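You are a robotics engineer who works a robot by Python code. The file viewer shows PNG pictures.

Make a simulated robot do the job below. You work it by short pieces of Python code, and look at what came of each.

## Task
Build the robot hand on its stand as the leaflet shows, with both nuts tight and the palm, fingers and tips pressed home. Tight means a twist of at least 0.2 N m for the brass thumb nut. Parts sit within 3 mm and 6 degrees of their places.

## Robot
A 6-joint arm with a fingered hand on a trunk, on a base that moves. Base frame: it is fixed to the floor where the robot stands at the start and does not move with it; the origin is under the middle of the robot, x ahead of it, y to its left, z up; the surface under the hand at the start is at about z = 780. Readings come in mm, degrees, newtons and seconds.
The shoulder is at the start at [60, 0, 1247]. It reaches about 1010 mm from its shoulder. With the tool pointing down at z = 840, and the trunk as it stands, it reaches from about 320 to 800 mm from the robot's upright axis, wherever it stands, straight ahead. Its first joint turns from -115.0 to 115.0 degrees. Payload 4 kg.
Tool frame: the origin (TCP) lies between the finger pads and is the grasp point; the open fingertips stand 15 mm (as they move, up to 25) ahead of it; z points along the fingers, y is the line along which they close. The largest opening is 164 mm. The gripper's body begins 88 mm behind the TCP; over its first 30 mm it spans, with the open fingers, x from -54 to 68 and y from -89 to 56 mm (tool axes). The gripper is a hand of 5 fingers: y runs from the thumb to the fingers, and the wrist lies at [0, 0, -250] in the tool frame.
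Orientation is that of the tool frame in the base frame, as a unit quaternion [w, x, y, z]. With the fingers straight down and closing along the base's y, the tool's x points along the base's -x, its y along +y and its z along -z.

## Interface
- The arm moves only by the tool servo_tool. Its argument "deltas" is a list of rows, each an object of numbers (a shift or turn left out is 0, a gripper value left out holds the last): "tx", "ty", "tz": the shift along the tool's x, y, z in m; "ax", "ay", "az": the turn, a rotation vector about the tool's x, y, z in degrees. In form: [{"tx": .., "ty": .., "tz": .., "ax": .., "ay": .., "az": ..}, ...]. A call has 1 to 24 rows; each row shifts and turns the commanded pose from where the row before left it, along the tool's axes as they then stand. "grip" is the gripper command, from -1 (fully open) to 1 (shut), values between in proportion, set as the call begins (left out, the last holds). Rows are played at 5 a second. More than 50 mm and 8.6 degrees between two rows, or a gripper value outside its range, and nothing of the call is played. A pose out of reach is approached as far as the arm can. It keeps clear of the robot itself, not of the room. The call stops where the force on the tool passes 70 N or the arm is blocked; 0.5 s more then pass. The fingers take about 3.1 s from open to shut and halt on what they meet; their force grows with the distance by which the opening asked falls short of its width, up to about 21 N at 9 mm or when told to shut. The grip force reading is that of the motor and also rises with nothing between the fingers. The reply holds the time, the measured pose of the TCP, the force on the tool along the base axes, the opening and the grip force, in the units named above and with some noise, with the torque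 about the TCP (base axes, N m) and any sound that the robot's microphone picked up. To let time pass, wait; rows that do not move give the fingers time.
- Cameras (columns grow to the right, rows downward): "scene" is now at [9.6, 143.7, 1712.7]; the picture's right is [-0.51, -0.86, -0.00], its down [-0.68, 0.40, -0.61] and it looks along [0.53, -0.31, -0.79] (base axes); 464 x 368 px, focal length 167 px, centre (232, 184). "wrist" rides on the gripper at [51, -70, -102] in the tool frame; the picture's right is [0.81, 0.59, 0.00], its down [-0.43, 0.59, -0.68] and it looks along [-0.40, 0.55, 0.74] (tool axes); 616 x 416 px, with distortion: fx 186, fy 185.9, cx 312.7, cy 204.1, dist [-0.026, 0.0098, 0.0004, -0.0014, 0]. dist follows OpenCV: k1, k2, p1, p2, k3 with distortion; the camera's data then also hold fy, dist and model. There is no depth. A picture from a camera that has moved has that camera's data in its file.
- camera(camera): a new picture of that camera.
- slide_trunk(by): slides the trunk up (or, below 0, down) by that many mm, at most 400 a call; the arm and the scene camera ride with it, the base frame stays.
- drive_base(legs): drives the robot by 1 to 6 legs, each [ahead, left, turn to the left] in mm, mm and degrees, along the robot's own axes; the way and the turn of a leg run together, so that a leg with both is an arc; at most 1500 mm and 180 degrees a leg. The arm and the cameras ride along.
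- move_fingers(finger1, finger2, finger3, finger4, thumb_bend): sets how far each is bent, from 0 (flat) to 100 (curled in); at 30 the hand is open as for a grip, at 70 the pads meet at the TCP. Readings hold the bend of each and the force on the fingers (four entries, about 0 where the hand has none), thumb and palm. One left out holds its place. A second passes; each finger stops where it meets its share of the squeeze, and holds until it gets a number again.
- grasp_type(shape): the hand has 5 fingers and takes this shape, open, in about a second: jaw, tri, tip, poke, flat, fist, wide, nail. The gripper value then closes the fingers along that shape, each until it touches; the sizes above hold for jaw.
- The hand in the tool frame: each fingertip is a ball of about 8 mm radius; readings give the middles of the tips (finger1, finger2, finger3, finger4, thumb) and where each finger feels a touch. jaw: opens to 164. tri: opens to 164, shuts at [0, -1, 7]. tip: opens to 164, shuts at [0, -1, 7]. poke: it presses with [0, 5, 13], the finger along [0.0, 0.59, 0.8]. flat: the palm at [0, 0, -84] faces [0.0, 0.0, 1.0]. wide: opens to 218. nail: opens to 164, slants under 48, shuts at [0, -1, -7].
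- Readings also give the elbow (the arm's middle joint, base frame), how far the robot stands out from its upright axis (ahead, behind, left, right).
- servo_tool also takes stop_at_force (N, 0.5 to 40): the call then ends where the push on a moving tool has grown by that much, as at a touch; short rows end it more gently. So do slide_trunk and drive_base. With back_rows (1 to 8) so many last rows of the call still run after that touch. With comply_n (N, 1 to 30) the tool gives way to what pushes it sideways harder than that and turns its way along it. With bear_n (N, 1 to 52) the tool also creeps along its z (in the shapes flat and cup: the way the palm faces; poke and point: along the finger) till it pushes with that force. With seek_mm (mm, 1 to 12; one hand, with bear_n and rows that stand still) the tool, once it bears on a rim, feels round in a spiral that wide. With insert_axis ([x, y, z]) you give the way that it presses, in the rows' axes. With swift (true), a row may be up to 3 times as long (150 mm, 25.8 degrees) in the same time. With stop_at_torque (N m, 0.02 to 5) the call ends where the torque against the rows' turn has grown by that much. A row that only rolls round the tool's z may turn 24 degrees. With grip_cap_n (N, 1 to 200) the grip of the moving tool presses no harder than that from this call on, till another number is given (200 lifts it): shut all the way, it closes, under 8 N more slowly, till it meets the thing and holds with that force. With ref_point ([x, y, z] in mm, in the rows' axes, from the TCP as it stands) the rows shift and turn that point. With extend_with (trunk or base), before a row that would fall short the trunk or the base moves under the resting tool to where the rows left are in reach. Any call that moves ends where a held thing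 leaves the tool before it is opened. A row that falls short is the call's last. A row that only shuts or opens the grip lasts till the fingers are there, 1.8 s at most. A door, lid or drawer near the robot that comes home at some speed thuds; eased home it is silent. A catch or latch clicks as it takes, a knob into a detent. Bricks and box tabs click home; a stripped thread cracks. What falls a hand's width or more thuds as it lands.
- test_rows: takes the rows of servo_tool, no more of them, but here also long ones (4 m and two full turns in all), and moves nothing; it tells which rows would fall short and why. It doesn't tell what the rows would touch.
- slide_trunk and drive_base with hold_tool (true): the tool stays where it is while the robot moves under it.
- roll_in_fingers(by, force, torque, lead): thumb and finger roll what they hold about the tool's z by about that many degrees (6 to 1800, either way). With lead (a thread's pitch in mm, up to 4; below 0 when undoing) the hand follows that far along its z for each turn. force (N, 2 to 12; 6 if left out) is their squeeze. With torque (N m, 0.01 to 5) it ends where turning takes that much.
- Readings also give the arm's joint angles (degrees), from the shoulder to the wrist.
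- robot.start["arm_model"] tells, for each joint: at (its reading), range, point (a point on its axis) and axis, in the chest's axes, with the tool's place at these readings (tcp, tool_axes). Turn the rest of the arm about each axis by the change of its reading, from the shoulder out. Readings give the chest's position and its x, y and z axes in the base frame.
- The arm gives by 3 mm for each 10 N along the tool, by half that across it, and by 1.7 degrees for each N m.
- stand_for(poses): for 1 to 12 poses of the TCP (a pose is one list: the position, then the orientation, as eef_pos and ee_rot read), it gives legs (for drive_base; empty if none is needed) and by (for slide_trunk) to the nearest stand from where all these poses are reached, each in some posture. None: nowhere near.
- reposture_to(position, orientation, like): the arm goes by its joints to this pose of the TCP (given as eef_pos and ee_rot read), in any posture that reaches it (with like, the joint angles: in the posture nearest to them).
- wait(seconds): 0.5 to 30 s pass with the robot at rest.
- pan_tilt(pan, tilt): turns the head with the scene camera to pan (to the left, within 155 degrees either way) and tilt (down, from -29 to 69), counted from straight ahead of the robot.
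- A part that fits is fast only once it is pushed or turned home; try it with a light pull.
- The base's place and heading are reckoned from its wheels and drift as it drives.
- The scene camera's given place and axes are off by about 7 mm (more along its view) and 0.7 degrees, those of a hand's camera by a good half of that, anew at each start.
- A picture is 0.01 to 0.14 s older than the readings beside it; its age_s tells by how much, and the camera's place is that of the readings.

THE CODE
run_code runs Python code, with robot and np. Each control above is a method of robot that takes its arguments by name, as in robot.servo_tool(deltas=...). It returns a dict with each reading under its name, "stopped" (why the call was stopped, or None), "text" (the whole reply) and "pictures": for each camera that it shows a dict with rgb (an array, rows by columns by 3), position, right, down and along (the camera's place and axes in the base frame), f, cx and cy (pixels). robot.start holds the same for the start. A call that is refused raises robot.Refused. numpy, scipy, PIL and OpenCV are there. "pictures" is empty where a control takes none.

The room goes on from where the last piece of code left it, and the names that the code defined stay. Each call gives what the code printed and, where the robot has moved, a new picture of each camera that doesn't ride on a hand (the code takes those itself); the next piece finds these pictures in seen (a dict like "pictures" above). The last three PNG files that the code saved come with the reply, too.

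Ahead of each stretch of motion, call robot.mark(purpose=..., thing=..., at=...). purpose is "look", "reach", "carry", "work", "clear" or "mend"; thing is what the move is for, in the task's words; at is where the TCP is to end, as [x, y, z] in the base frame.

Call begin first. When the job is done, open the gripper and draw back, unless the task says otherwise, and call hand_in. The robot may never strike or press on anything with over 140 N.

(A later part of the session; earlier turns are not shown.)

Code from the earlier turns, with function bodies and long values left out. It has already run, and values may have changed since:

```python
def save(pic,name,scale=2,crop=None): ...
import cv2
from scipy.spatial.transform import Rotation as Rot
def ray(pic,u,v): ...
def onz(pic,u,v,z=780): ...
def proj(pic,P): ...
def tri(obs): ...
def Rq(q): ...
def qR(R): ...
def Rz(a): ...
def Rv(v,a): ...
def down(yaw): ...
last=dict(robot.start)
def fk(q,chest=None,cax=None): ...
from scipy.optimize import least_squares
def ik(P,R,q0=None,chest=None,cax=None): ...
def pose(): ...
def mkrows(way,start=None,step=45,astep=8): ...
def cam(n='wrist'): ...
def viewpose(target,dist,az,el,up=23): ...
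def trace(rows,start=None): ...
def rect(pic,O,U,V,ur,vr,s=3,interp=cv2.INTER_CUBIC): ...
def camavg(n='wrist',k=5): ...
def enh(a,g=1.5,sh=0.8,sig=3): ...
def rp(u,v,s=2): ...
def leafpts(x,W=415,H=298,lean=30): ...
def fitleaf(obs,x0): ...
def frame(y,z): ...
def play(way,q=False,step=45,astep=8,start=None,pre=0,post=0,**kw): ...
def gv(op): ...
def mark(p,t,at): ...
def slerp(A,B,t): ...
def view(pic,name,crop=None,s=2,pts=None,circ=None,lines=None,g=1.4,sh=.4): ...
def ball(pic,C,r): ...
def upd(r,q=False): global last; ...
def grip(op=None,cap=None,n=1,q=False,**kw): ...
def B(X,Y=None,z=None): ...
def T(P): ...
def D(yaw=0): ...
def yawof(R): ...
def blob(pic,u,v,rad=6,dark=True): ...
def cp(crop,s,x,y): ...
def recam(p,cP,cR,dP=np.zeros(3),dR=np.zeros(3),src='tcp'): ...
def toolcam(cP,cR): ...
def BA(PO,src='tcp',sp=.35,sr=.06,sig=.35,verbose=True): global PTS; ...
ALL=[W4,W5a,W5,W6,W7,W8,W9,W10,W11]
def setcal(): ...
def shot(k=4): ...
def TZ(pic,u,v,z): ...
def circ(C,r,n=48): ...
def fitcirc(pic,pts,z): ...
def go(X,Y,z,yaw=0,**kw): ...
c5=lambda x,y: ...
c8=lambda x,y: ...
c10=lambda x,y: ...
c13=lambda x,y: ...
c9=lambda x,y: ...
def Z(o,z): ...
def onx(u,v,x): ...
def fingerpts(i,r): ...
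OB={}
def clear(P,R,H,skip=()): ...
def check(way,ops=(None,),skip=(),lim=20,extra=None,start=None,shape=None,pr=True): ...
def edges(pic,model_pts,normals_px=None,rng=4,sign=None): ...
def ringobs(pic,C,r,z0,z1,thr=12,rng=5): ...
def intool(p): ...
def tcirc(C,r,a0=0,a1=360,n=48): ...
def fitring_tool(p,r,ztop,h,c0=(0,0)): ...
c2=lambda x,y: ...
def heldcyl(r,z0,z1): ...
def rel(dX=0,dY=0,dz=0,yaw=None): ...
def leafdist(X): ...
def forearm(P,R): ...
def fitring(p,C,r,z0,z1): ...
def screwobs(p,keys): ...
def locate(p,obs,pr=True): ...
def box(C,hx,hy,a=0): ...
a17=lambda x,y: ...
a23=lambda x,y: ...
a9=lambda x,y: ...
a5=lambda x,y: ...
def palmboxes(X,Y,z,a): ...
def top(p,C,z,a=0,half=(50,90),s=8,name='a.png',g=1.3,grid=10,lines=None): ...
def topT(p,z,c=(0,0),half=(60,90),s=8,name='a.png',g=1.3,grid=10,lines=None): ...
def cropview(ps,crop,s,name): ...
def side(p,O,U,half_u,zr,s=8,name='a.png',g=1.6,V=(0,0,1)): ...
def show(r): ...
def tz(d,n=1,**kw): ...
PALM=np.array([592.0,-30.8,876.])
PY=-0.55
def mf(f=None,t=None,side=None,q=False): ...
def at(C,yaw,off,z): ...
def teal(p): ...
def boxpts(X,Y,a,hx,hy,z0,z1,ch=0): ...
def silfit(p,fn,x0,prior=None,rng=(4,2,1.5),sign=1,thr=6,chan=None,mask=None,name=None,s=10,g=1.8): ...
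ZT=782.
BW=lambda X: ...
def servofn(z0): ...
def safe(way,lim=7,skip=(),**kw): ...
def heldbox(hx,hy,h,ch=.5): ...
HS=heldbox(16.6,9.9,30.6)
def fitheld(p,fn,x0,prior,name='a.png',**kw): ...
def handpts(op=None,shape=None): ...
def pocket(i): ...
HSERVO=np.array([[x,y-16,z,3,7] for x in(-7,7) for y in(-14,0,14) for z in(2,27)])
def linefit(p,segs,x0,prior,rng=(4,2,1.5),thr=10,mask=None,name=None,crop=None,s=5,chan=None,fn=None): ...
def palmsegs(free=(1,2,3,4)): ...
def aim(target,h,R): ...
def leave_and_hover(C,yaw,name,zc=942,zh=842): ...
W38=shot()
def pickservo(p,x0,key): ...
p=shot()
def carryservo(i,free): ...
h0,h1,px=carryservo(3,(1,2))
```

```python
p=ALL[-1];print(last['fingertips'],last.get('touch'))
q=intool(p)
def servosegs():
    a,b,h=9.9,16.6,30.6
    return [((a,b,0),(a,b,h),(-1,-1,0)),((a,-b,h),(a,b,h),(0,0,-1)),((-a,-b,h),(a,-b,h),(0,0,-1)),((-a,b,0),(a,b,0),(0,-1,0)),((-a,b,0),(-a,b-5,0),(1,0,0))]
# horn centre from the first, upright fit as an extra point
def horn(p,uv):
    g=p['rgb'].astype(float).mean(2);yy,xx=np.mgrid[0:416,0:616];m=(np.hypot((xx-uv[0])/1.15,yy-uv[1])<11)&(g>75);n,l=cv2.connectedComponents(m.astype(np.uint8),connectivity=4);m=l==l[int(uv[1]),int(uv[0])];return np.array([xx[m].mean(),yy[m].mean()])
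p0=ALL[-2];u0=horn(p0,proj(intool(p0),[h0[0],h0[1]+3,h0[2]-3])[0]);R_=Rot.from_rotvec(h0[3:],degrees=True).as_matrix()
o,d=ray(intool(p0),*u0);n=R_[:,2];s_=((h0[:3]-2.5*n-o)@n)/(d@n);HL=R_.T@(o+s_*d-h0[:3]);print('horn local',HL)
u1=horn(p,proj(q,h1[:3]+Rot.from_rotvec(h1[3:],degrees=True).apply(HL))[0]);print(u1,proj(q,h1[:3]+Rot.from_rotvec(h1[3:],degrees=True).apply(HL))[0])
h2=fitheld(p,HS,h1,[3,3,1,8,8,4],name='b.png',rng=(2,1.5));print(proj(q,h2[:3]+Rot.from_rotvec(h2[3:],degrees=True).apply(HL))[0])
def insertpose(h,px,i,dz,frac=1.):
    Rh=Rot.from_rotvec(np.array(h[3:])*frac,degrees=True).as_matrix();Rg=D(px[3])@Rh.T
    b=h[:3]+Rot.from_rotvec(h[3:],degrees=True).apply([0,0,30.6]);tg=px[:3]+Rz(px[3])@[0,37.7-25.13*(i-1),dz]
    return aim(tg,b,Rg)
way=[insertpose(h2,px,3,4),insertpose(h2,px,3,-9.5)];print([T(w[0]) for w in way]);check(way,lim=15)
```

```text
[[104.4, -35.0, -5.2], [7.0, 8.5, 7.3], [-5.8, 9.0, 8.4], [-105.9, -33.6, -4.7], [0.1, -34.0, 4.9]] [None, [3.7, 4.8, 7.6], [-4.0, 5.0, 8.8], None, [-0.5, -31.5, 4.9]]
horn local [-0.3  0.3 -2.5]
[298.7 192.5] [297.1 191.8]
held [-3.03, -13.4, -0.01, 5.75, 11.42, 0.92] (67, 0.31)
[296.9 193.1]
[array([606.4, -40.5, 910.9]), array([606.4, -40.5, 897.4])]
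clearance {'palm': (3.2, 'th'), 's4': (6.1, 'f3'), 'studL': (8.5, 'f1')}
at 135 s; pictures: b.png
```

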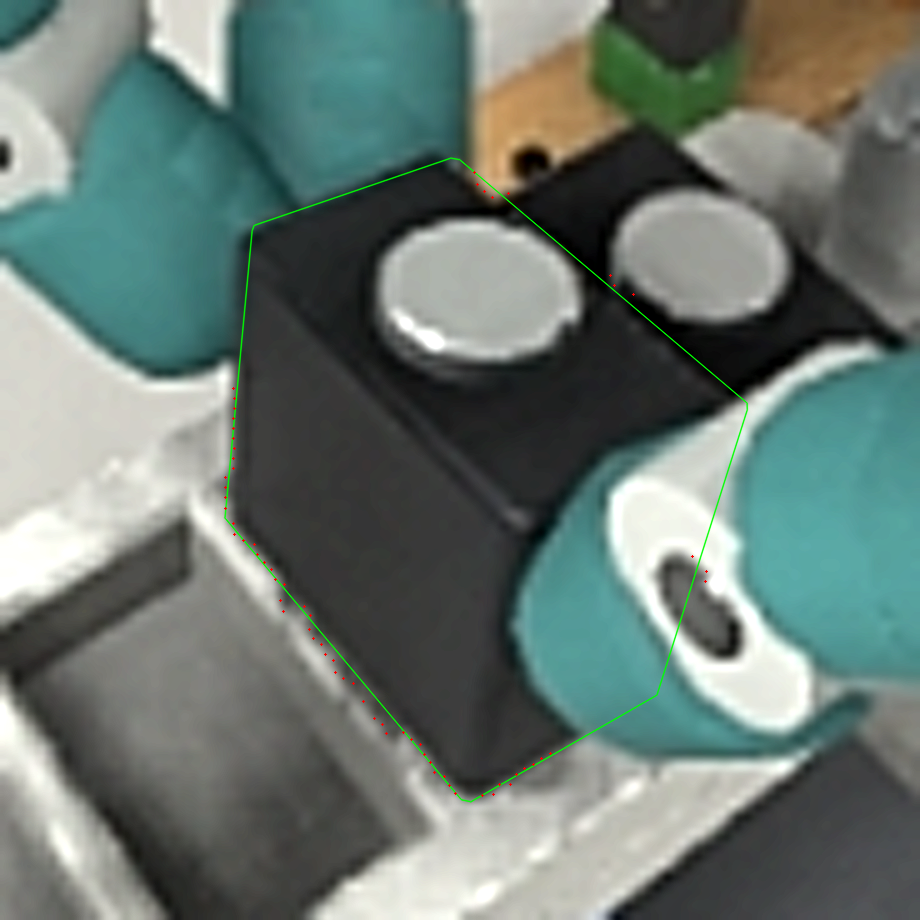

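```python
view(p,'a.png',(560,400,700,560),14,g=2.6,sh=.2);None
```

```text
at 135 s; pictures: a.png
```

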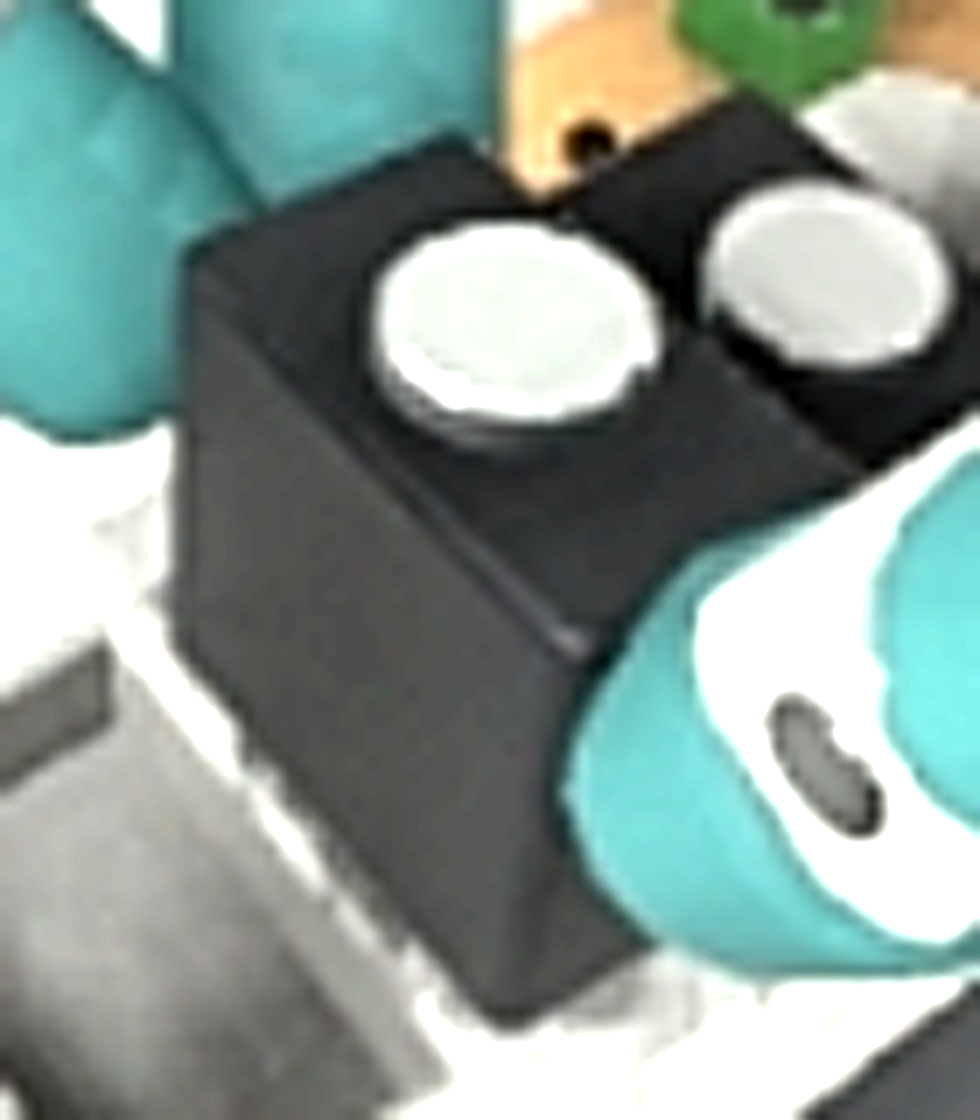

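```python
def pnp_tool(p,L,uv,x0,prior):
    q=intool(p);L=np.array(L,float);uv=np.array(uv,float);x0=np.array(x0,float)
    f=lambda x:np.r_[(proj(q,Rot.from_rotvec(x[3:],degrees=True).apply(L)+x[:3])-uv).ravel(),(x-x0)/np.array(prior)*.4]
    s=least_squares(f,x0,loss='soft_l1',f_scale=.5);print(np.round(s.x,2).tolist(),np.round(s.fun[:-6],1));return s.x
a,b,h=9.7,16.4,30.4
c=lambda x,y:cp((560,400),14,x,y)
h3=pnp_tool(p,[(a,b,.3),(-a,b,.3),(a-.3,-b+.3,.3),(a,b,h),(a,-b,h),(-.3,.3,-2.5)],[c(185,260),c(452,130),c(572,645),c(176,648),c(510,1033),c(516,322)],[-1,-13.5,.5,3,5,0],[3,3,.8,10,10,4])
for hh in (h1,h3): print([T(w[0]) for w in (insertpose(hh,px,3,4),)],hh[:3]+Rot.from_rotvec(hh[3:],degrees=True).apply([0,0,30.6]))
```

```text
[-1.99, -12.95, 0.38, 6.16, 7.42, 0.08] [ 0.7 -0.1 -0.6 -0.8 -0.   0.1  0.2  0.5 -0.3 -0.   0.   0. ]
[array([607. , -41.3, 911.2])] [  2.5 -15.8  30.6]
[array([605.9, -41.7, 911.7])] [  2.  -16.2  30.6]
at 135 s; pictures: none, as the robot has not moved
```

```python
h=np.array([-2.1,-13.2,.4,5.4,7.9,0])
way=[(*insertpose(h,px,3,5),3),(*insertpose(h,px,3,-11.5),2.5)];check(way,lim=12)
play(way,astep=4,stop_at_force=3)
W40=shot();view(W40,'a.png',(480,380,780,640),7,g=1.8);print(T(way[-1][0]))
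```

```text
clearance {'palm': (1.9, 'th'), 's4': (5.2, 'f3'), 'studL': (9.0, 'f1')}
t 137.2 stop stopped in row 7: the force on the tool changed by as much as was aske T [604.3 -41.7 908.3] yaw 0.3 tilt [ 5.4 -7.9] F [-1.2 -0.1 -0.4] M [0.03, 0.06, 0.01] op 90.2 ff [0.1, 4.8, 5.1, 0.1, 7.3, 0.0]
[606.2 -41.6 896.1]
at 137 s; pictures: scene, a.png
```

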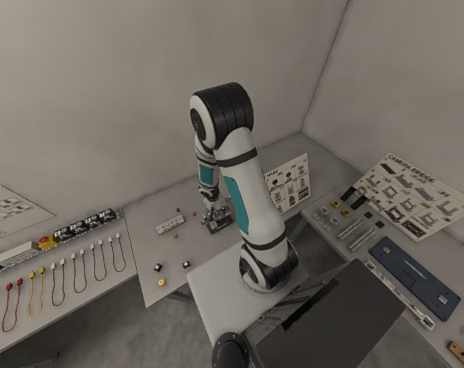

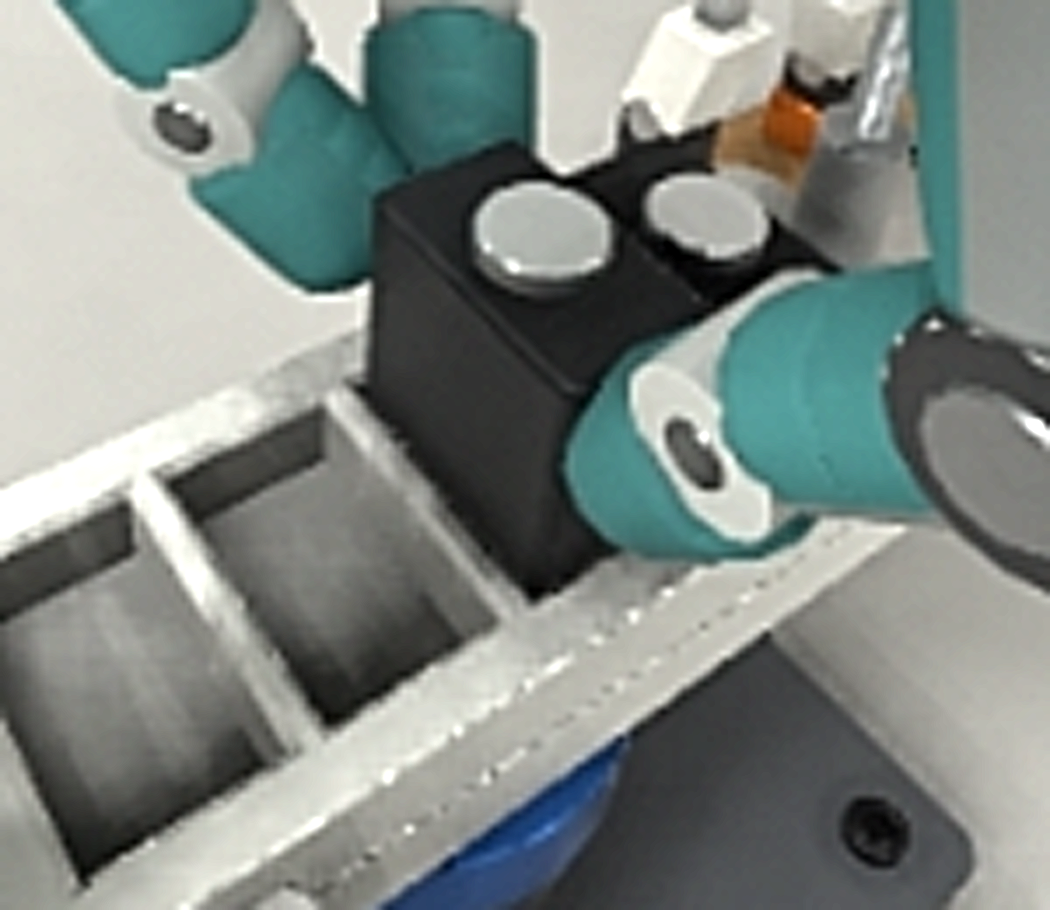

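```python
px,e=linefit(W40,palmsegs((1,2)),[*PALM,PY],[2,2,1.5,1]);print(px,e)
def servowire(p,h):
    P,R=p['tcp'];L=boxpts(0,0,0,9.9,16.6,0,30.6);X=(Rot.from_rotvec(h[3:],degrees=True).apply(L)+h[:3])@R.T+P
    return [X[[0,2,6,4,0]],X[[1,3,7,5,1]],X[[4,5]],X[[6,7]]]
P,R=W40['tcp'];b=T(P+R@(h[:3]+Rot.from_rotvec(h[3:],degrees=True).apply([0,0,30.6])));tg=px[:3]+Rz(px[3])@[0,-12.57,0];print('bottom-target',b-tg)
view(W40,'a.png',(560,400,700,580),13,g=2.4,sh=.2,lines=servowire(W40,h)+[box(tg,17.9,10.75,px[3])]);None
```

```text
[591.8 -31.3 875.7  -0.5] (180, 0.24)
bottom-target [-0.6 -0.1  0.7]
at 137 s; pictures: a.png
```

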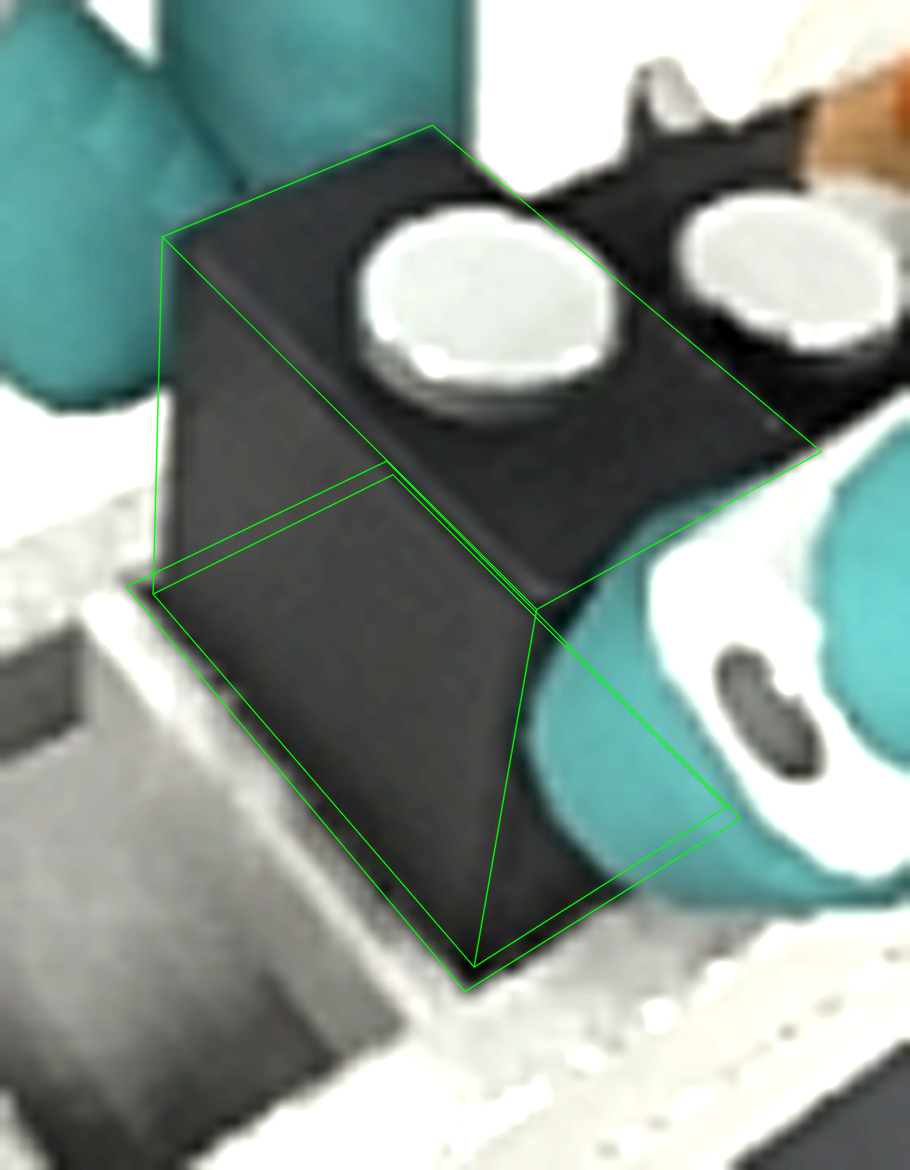

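```python
play([(*rel(1.,.3,0),1),(*rel(1.,.3,-12),2)],stop_at_force=4)
W41=shot();view(W41,'a.png',(480,380,780,640),7,g=1.8);None
```

```text
t 139.4 stop stopped in row 8: the force on the tool changed by as much as was aske T [606.3 -42.2 898.9] yaw 0.5 tilt [ 5.4 -7.9] F [-3.4 -1.   1.3] M [-0.02, 0.1, 0.01] op 97.2 ff [0.0, 4.5, 5.1, 0.0, 8.5, 0.1]
at 139 s; pictures: scene, a.png
```

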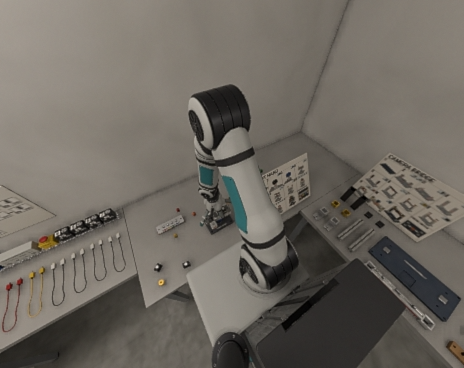

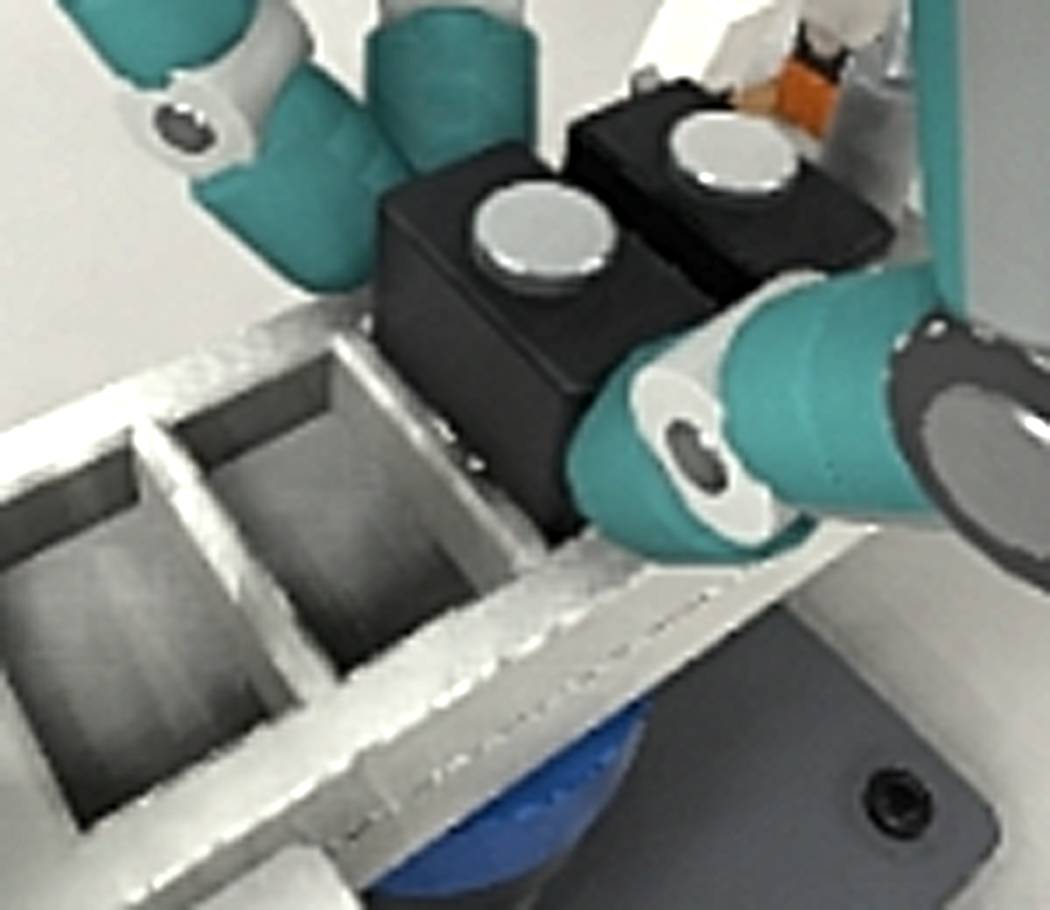

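```python
mark('clear','servo',B(605,-40,942))
mf(66.5,53)
W42=shot();OB['s3']=(*pocket(3)[:2],866,897,15,9,PY)
leave_and_hover((457,222),85,'servo',zc=950)
W43=shot();view(W43,'a.png');view(W42,'b.png',(480,380,780,640),6,g=1.8);None
```

```text
t 140.7 stop  T [607.2 -41.2 898.3] yaw 0.4 tilt [ 5.5 -8. ] F [-1.   0.4 -1.3] M [-0.0, 0.03, 0.0] op 98.4 ff [0.1, 0.0, 0.1, 0.0, 0.0, 0.0]
   bend [0.0, 66.0, 66.0, 0.0, 53.0] tips [[9.0, 14.0, 6.5], [-9.2, 13.3, 7.7], [0.2, -42.7, 7.3]] touch []
clearance {'palm': (8.4, 'th'), 'servoD': (12.8, 'f3'), 'studL': (14.8, 'f1')}
t 144.8 stop  T [455.9 237.8 841.7] yaw 84.6 tilt [ 0.2 -0.2] F [ 0.7 -0.6 -1.2] M [0.02, -0.04, -0.03] op 98.5 ff [0.1, 0.0, 0.0, 0.1, 0.0, 0.0]
at 145 s; pictures: scene, a.png, b.png
```

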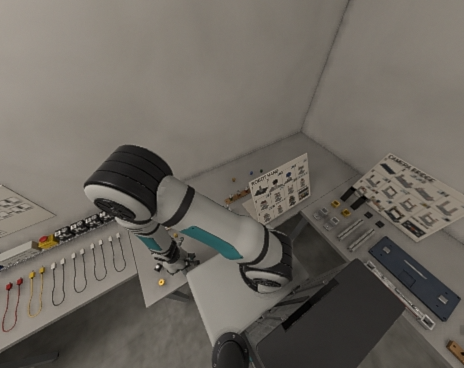

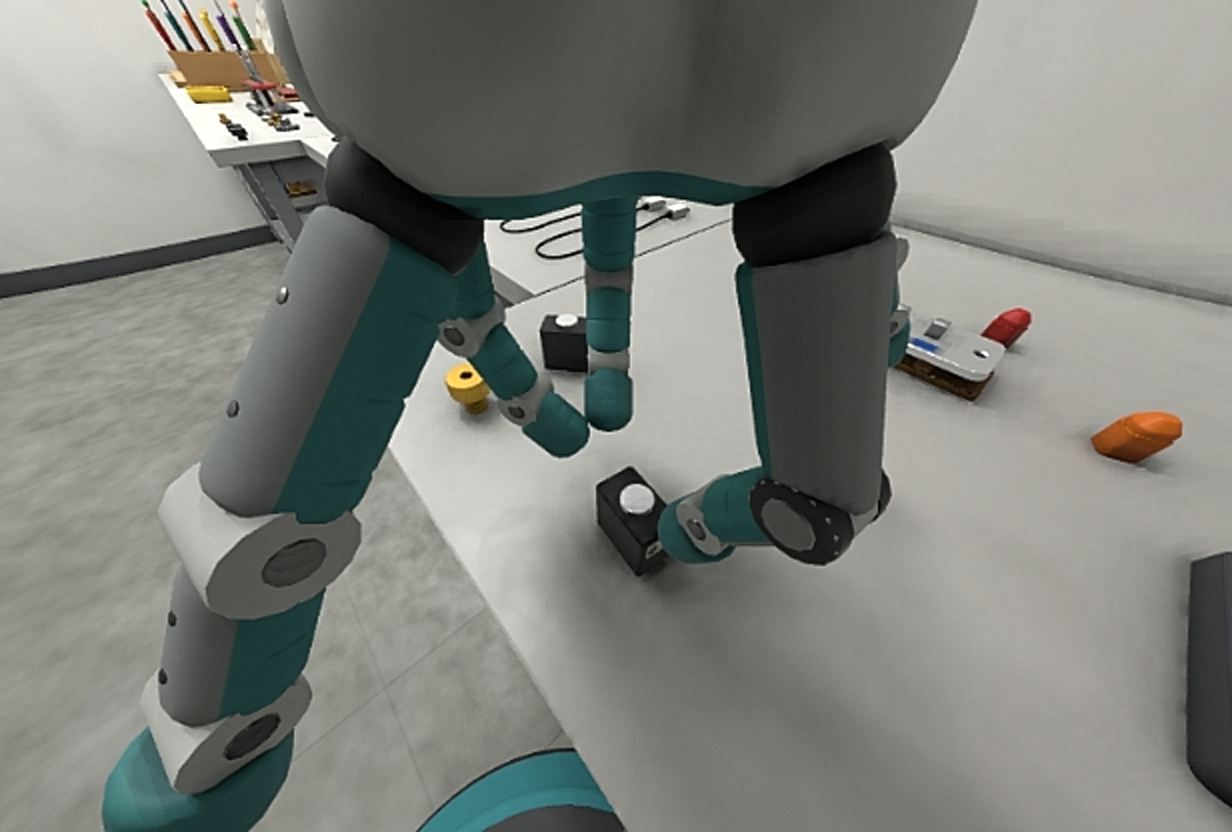

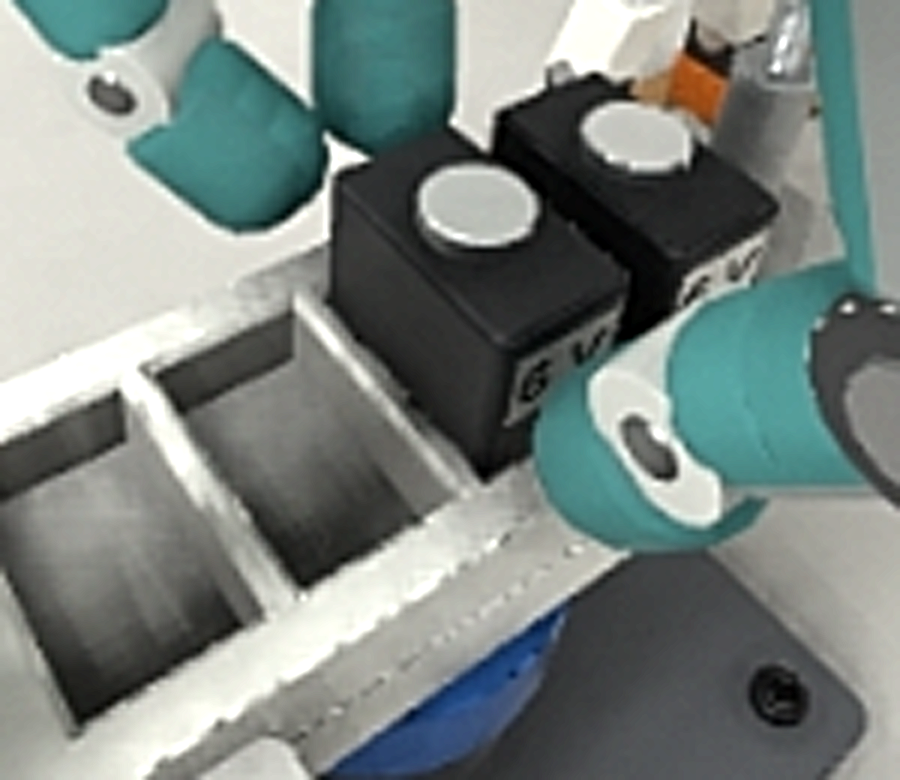

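```python
def pickservo(p,x0,key):
    x,e=silfit(p,servofn(ZT),x0,rng=(7,4,2,1.5),name='c.png');print('servo',np.round(x,2).tolist(),e)
    assert e[0]>80 and e[1]<.4
    OB.pop(key,None);w=at(x,x[2],(0,-15),810.5);way=[(w[0]+[0,0,18],w[1],12),(*w,6)]
    safe(way,6)
    play(way,stop_at_force=3)
    assert not last['stopped']
    grip(cap=12,n=6)
def carryservo(i,free):
    mark('carry','servo',at(pocket(i),PY,(0,-14),897)[0])
    mf(side=0);p=shot();h0=fitheld(p,HS,[0,-14,-1.5,0,0,0],[5,5,1.5,8,4,4],name=None,rng=(4,2,1.5))
    t=T(pose()[0]);y0=yawof(pose()[1]);w=at(pocket(i),PY,(h0[0],h0[1]),914);tw=T(w[0])
    way=[(B(t[0],t[1],830),D(y0),10),(B(t[0]*.6+tw[0]*.4,t[1]*.7+tw[1]*.3,935),D(y0*.55)),(B(tw[0],tw[1]+85,972),D(y0*.1)),(w[0]+[0,0,54],w[1],35),(*w,14)]
    safe(way,4,extra=HSERVO,skip=('s1','s2','s3','s4'));play(way)
    p=shot();px,e=linefit(p,palmsegs(free),[*PALM,PY],[2,2,1.,.5]);print('palm',np.round(px,2).tolist(),e)
    tg=px[:3]+Rz(px[3])@[0,37.7-25.13*(i-1),0]
    view(p,'a.png',(550,400,710,600),10,g=2.2,sh=.2,lines=servowire(p,h0)+[box(tg,17.9,10.75,px[3])])
    return h0,px
c=TZ(W43,637,498,815.5)
pickservo(W43,[c[0],c[1],85],'servoD')
h0,px=carryservo(2,(1,))
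```

```text
servo [456.48, 219.62, 83.18] (98, 0.23)
clearance {}
t 146.4 stop  T [461.4 234.  810.9] yaw 83.4 tilt [-0.   0.2] F [-1.5  0.1 -0.2] M [0.0, 0.02, -0.01] op 98.5 ff [0.0, 0.0, 0.0, 0.1, 0.0, 0.0]
t 148.0 stop  T [461.3 234.  811.1] yaw 83.4 tilt [-0.   0.2] F [-0.4  0.1 -0.2] M [0.0, -0.01, 0.0] op 32.0 ff [0.1, 8.1, 8.5, 0.0, 11.6, 0.1]
   tips [[5.3, 8.8, 6.2], [-5.4, 9.3, 6.1], [0.1, -36.3, 5.8]] touch [None, [5.0, 5.0, 5.6], [-3.9, 5.0, 6.6], None, [0.1, -30.5, 6.2]]
t 148.9 stop  T [461.3 234.  811.1] yaw 83.4 tilt [-0.   0.2] F [-0.2  0.1  0.3] M [-0.0, -0.02, 0.01] op 94.1 ff [0.1, 6.8, 6.4, 0.0, 9.5, 0.0]
   bend [10.0, 68.0, 68.0, 11.0, 56.0] tips [[6.9, 9.6, 7.4], [-7.2, 9.7, 6.7], [0.6, -34.8, 6.0]] touch [[5.7, 6.4, 7.1], [-4.7, 6.3, 7.5], [0.0, -30.0, 5.7]]
held [0.5, -11.35, 1.35, 2.32, 1.24, 0.76] (88, 0.14)
clearance {'palm': (8.0, 'held'), 'tblock': (13.6, 'held')}
t 153.2 stop  T [600.9 -18.7 915. ] yaw -0.6 tilt [-0.1  0.3] F [-0.2  0.2 -0.4] M [0.02, 0.02, 0.02] op 96.6 ff [0.1, 6.8, 6.5, 0.0, 9.5, 0.0]
palm [590.97, -31.97, 876.95, -0.55] (87, 0.25)
at 153 s; pictures: scene, c.png, a.png
```

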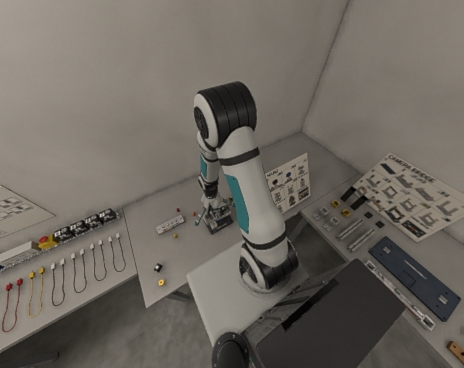

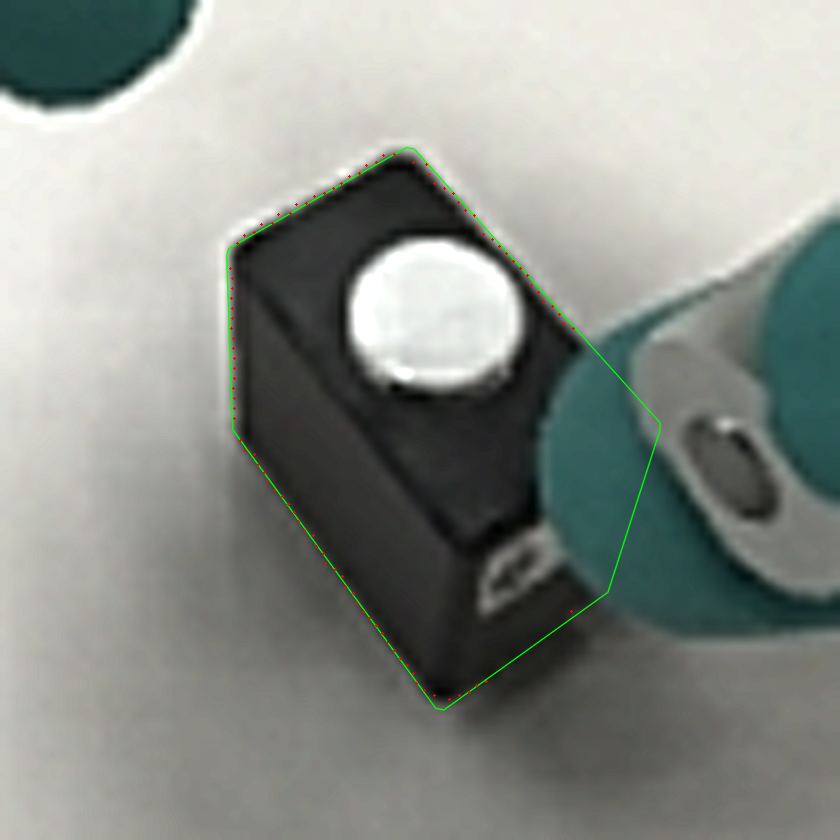

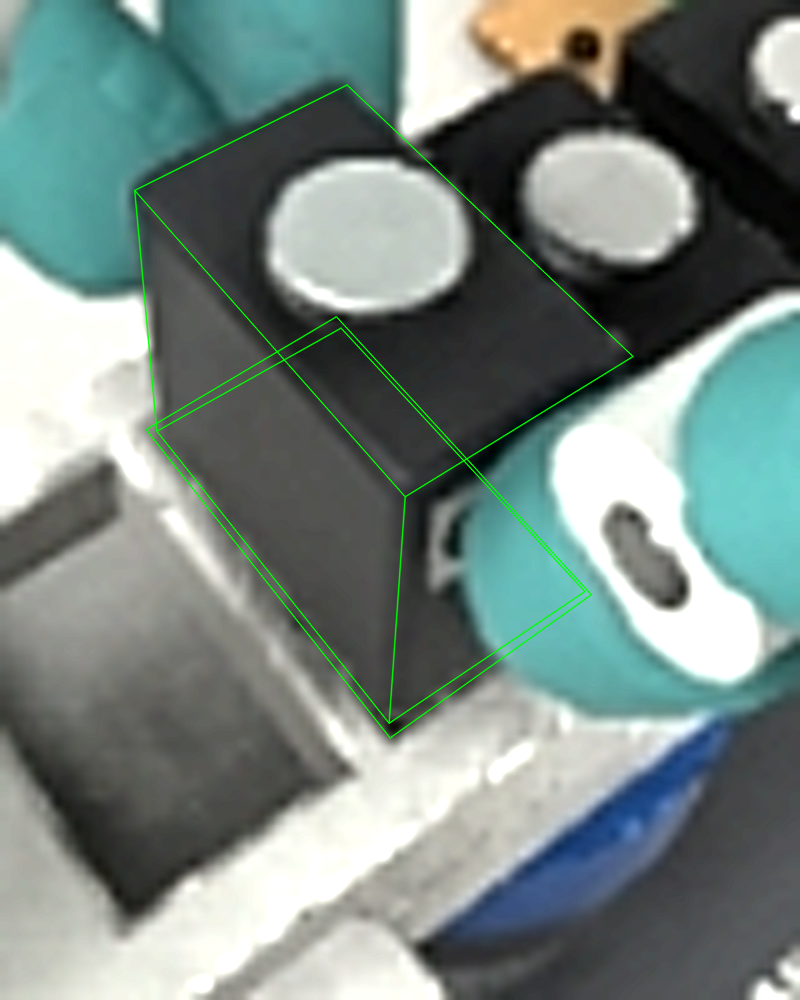

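```python
def automarks(p,show=False):
    o={};M=teal(p);g=p['rgb'].astype(float).mean(2)
    for k,r in (('sFR',6.3),('sFL',6.3),('sBL',6.3),('sBR',6.3),('rack',4.5),('holeR',5.5)):
        if k=='holeR' and 'plate' not in OB: continue
        X=B(PTS[k]);d=(X-p['position'])@p['along']
        if d<50: continue
        u,v=proj(p,X)[0]
        if not(12<u<604 and 12<v<404): continue
        rad=186*r/d+1.2
        try: b=blob(p,u,v,rad)
        except Exception: continue
        yy,xx=np.mgrid[0:416,0:616];dd=np.hypot(xx-b[0],yy-b[1]);ring=g[(dd>rad-1)&(dd<rad+1)];core=g[dd<rad*.45]
        if np.isfinite(b[0]) and np.hypot(b[0]-u,b[1]-v)<3.5 and core.mean()<.62*np.percentile(ring,15) and not M[dd<rad].any() and ring.std()<.3*ring.mean(): o[k]=b
    return o
p=ALL[-1];o=automarks(p);print(list(o));q=locate(p,o)
print(linefit(q,palmsegs((1,)),[*PALM,PY],[2,2,.2,.2]))
print('palm by marks',PALM-(T(q['tcpfit'][0])-T(p['tcp'][0])),'by edges',px)
view(p,'a.png');None
```

```text
['sFR']
fit T [601.97, -17.85, 914.62] shift [ 1.1  0.8 -0.4] rot [0.02, -0.02, 0.0] res [0.1 0. ]
(array([592.2, -31.2, 876. ,  -0.6]), (87, 0.27))
palm by marks [590.9 -31.6 876.4] by edges [591.  -32.  877.   -0.6]
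at 153 s; pictures: a.png
```

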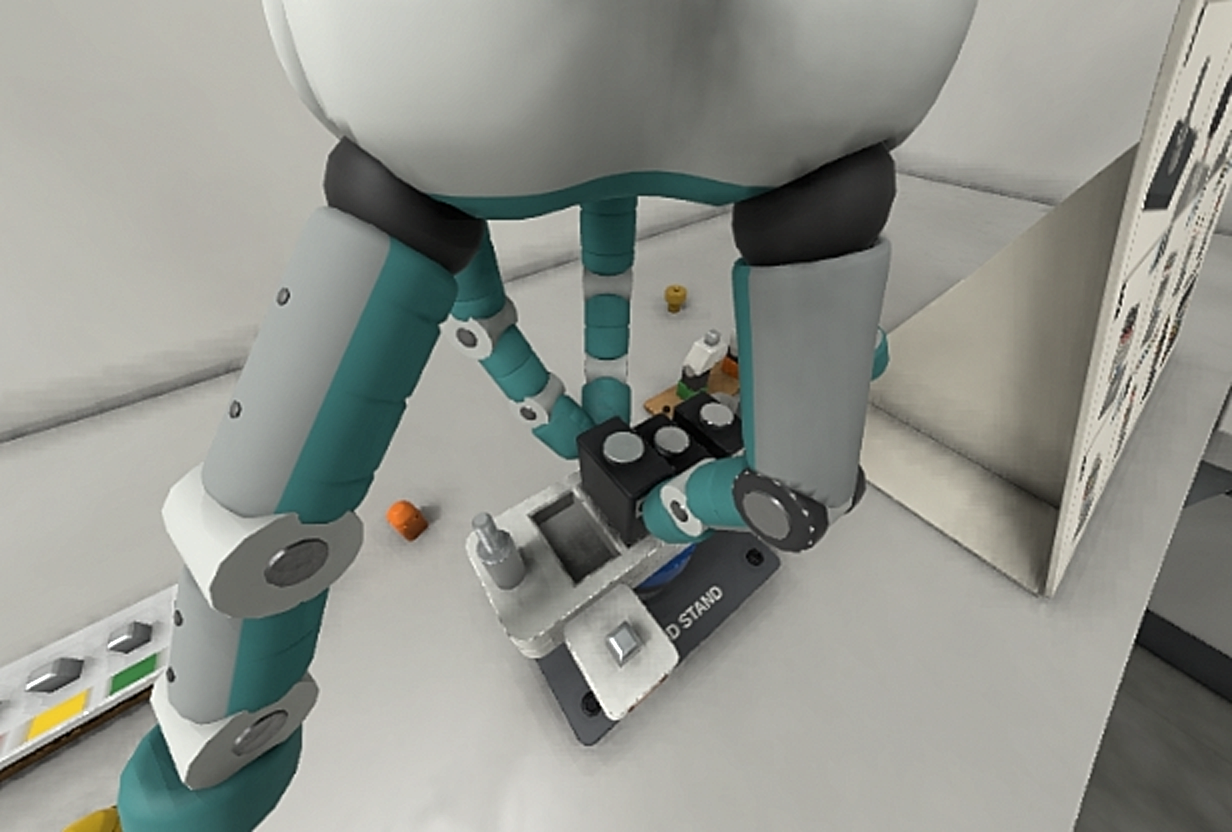

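```python
px=np.array([591.1+.4,-32,876.6,-.55]);h=np.array([.8,-11.8,.6,2.,.8,.5])
way=[(*insertpose(h,px,2,3.5),3),(*insertpose(h,px,2,-12),2.5)];check(way,lim=12)
play(way,astep=4,stop_at_force=4)
W44=shot();view(W44,'a.png',(480,380,780,640),6,g=1.8);print(T(way[-1][0]))
```

```text
clearance {'s3': (0.9, 'f3'), 'palm': (3.9, 'th')}
t 154.6 stop stopped in row 5: the force on the tool changed by as much as was aske T [604.7 -19.1 907.9] yaw 0.0 tilt [ 1.7 -1. ] F [-1.   0.2  0.2] M [0.03, 0.0, -0.02] op 96.6 ff [0.1, 6.8, 6.7, 0.0, 10.6, 0.0]
[603.4 -20.2 896.2]
at 155 s; pictures: scene, a.png
```

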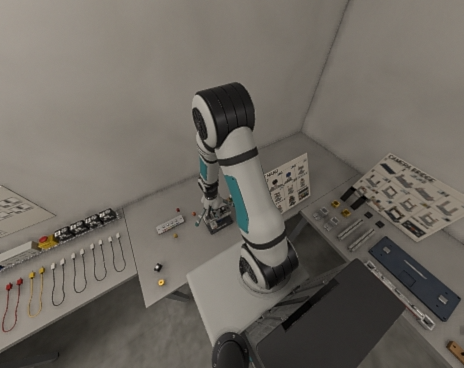

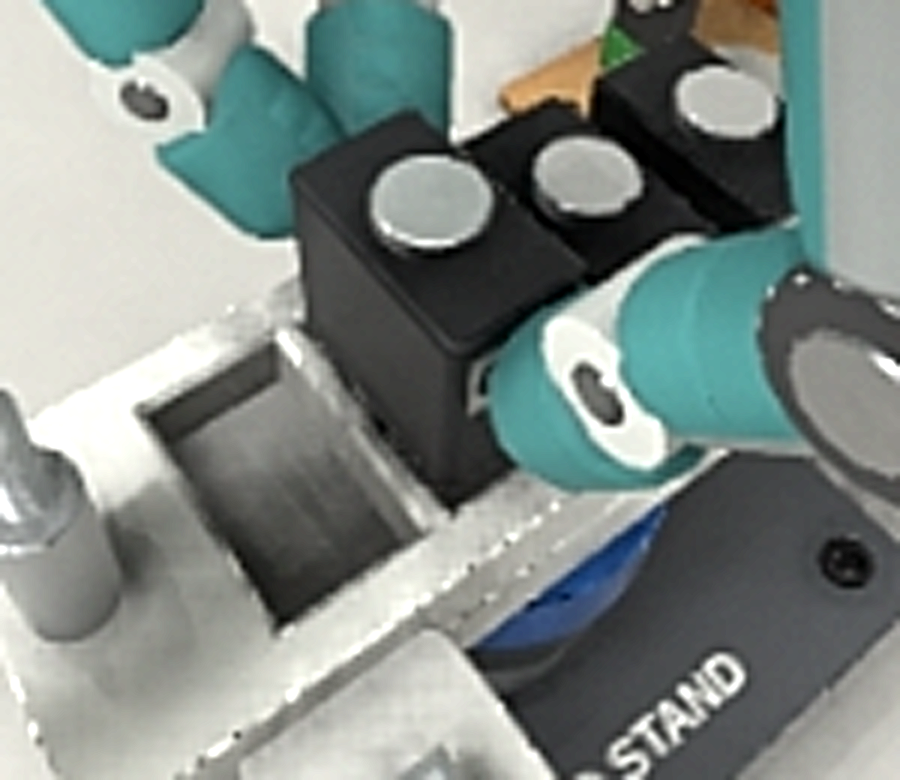

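```python
def servocheck(p,h,i,free):
    px,e=linefit(p,palmsegs(free),[*PALM,PY],[2,2,.7,.3]);o=automarks(p);print(px,e,list(o))
    if o: q=locate(p,o,False);print('palm by marks',PALM-(T(q['tcpfit'][0])-T(p['tcp'][0])))
    P,R=p['tcp'];b=T(P+R@(h[:3]+Rot.from_rotvec(h[3:],degrees=True).apply([0,0,30.6])));tg=px[:3]+Rz(px[3])@[0,37.7-25.13*(i-1),0];print('bottom-target',b-tg)
    view(p,'a.png',(560,400,700,580),13,g=2.4,sh=.2,lines=servowire(p,h)+[box(tg,17.9,10.75,px[3])]);view(p,'b.png',(560,400,700,580),13,g=2.8,sh=.4)
servocheck(W44,h,2,(1,))
```

```text
[591.6 -30.7 875.7  -0.5] (87, 0.29) ['sFR']
palm by marks [591.8 -30.1 875.6]
bottom-target [ 1.1 -0.3  0.6]
at 155 s; pictures: a.png, b.png
```

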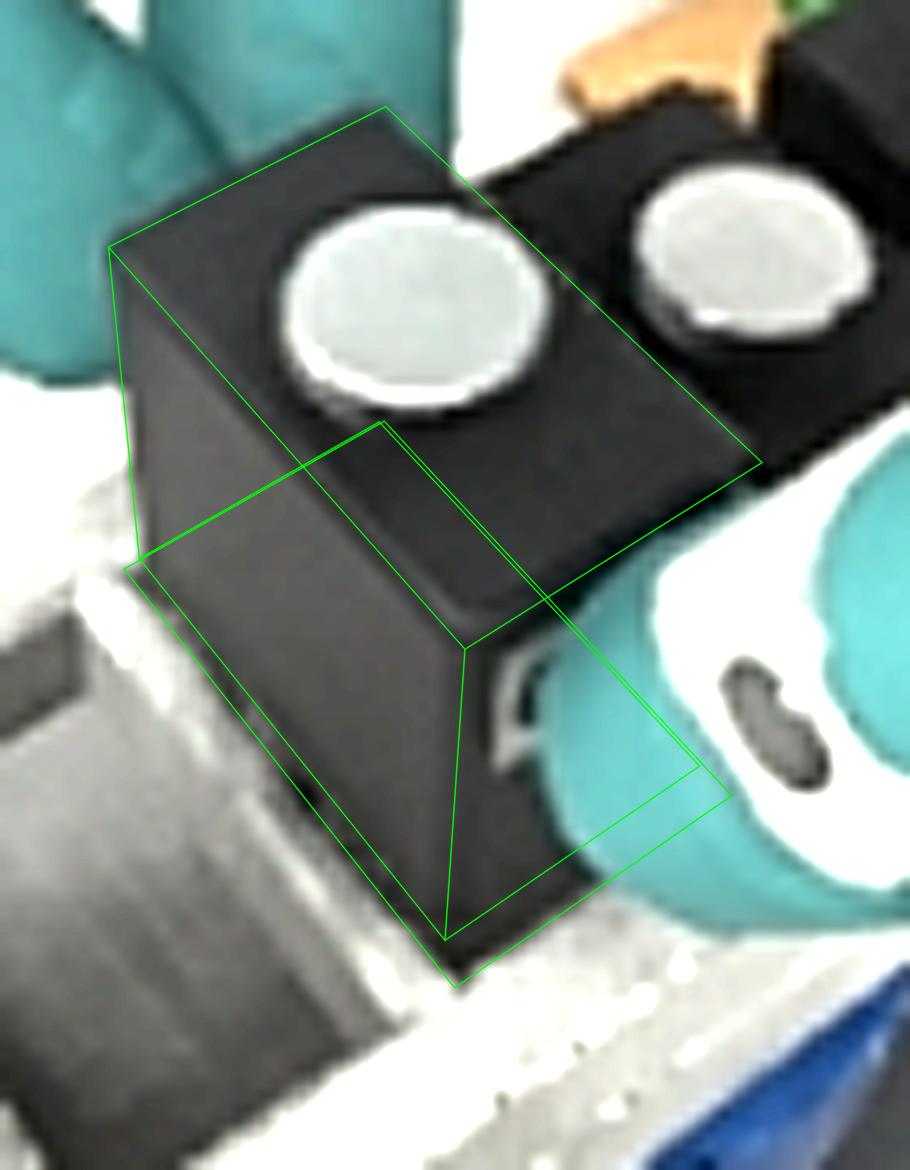

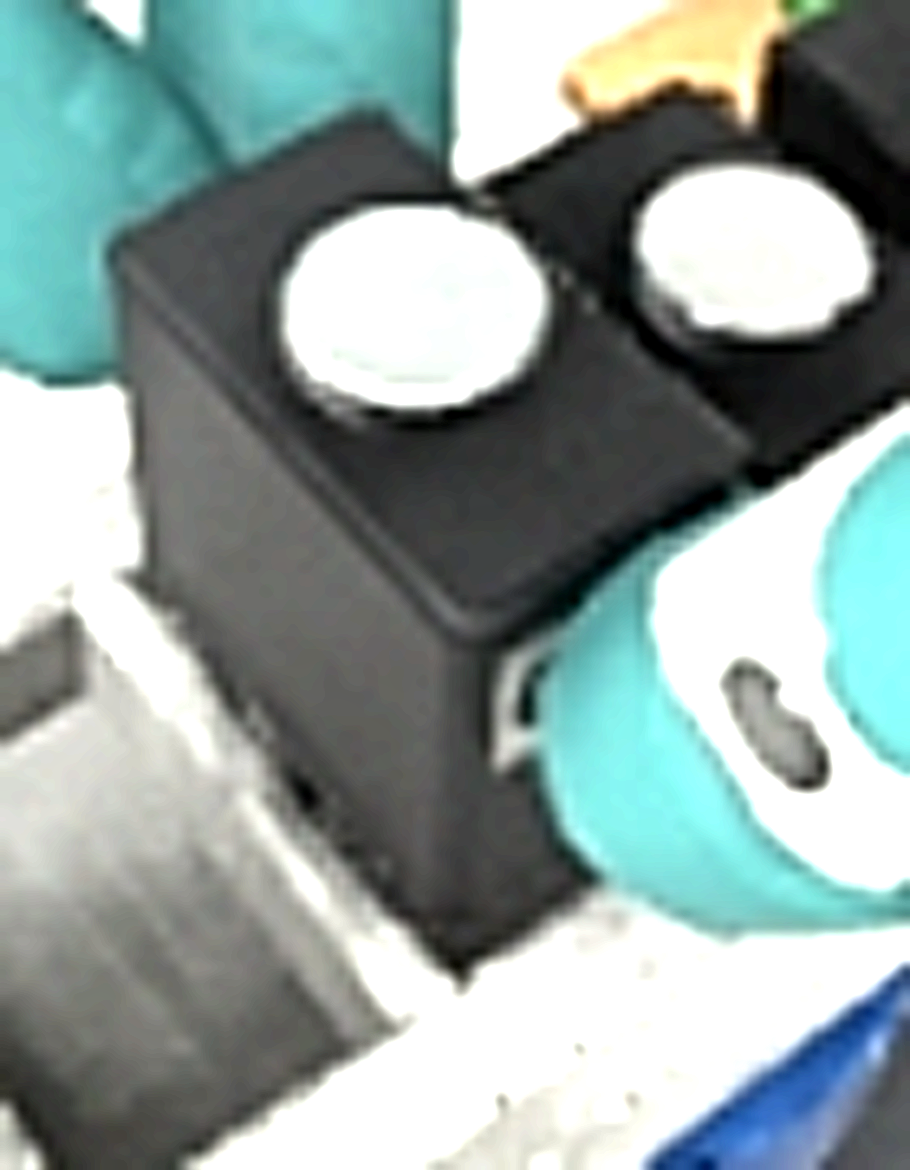

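```python
play([(*rel(-1.,.3,0),1),(*rel(-1.,.3,-12),2)],stop_at_force=4)
W45=shot();view(W45,'a.png',(480,380,780,640),6,g=1.8);None
```

```text
t 156.9 stop stopped in row 8: the force on the tool changed by as much as was aske T [603.5 -20.4 898. ] yaw 0.0 tilt [ 1.7 -1. ] F [-2.4 -0.9  0.8] M [0.0, 0.02, -0.02] op 96.6 ff [0.1, 6.6, 6.4, 0.1, 11.3, 0.0]
at 157 s; pictures: scene, a.png
```

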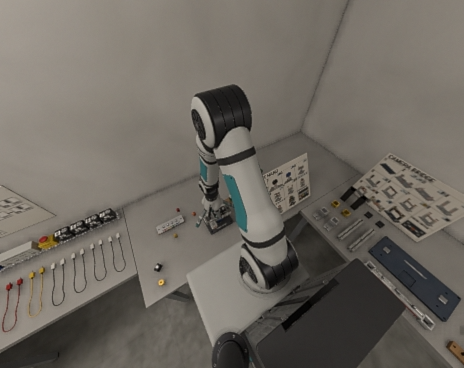

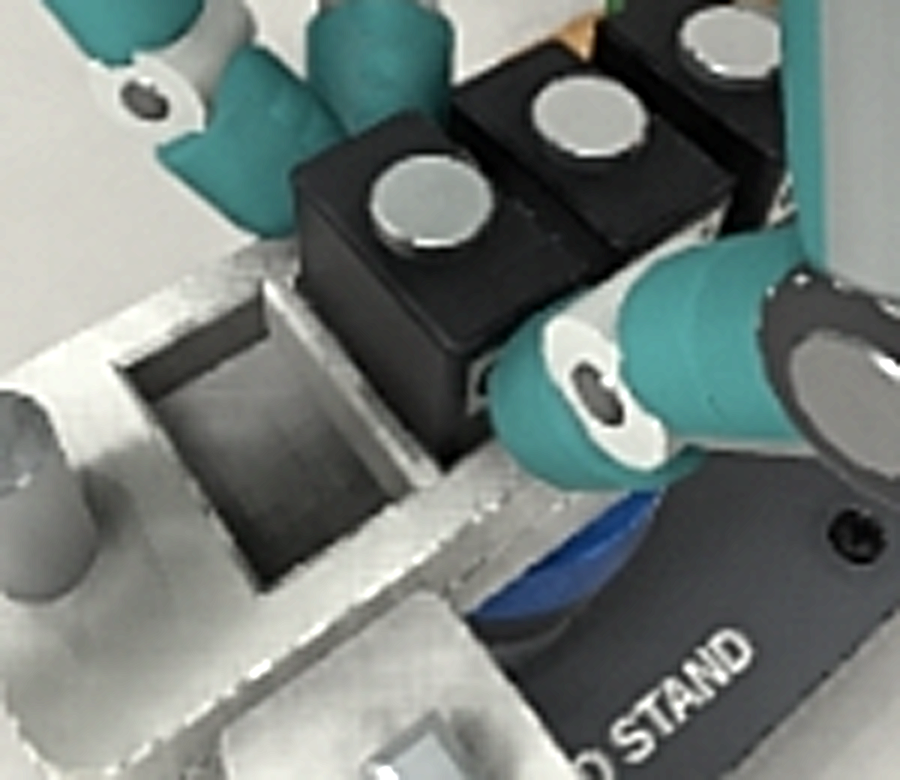

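```python
c=TZ(W43,568,321,815.5);x,e=silfit(W43,servofn(ZT),[c[0],c[1],135],rng=(5,3,2),name='b.png');print(c,x,e)
print('nut1',TZ(W43,465,375,804))
mark('clear','servo',B(603,-20,950))
mf(66.5,53)
OB['s2']=(*pocket(2)[:2],866,897,15,9,PY)
```

```text
[514.4 342.2 815.5] [514.6 343.2 130.7] (51, 0.12)
nut1 [443.6 351.1 804. ]
t 158.2 stop  T [603.9 -20.5 897.9] yaw -0.1 tilt [ 1.9 -0.9] F [0.1 0.  0.3] M [0.01, 0.04, -0.03] op 97.4 ff [0.1, 0.0, 0.0, 0.0, 0.0, 0.0]
   bend [4.0, 66.0, 66.0, 3.0, 53.0] tips [[9.4, 12.8, 7.0], [-8.6, 13.2, 6.1], [-0.6, -41.8, 6.4]] touch []
at 158 s; pictures: scene, b.png
```

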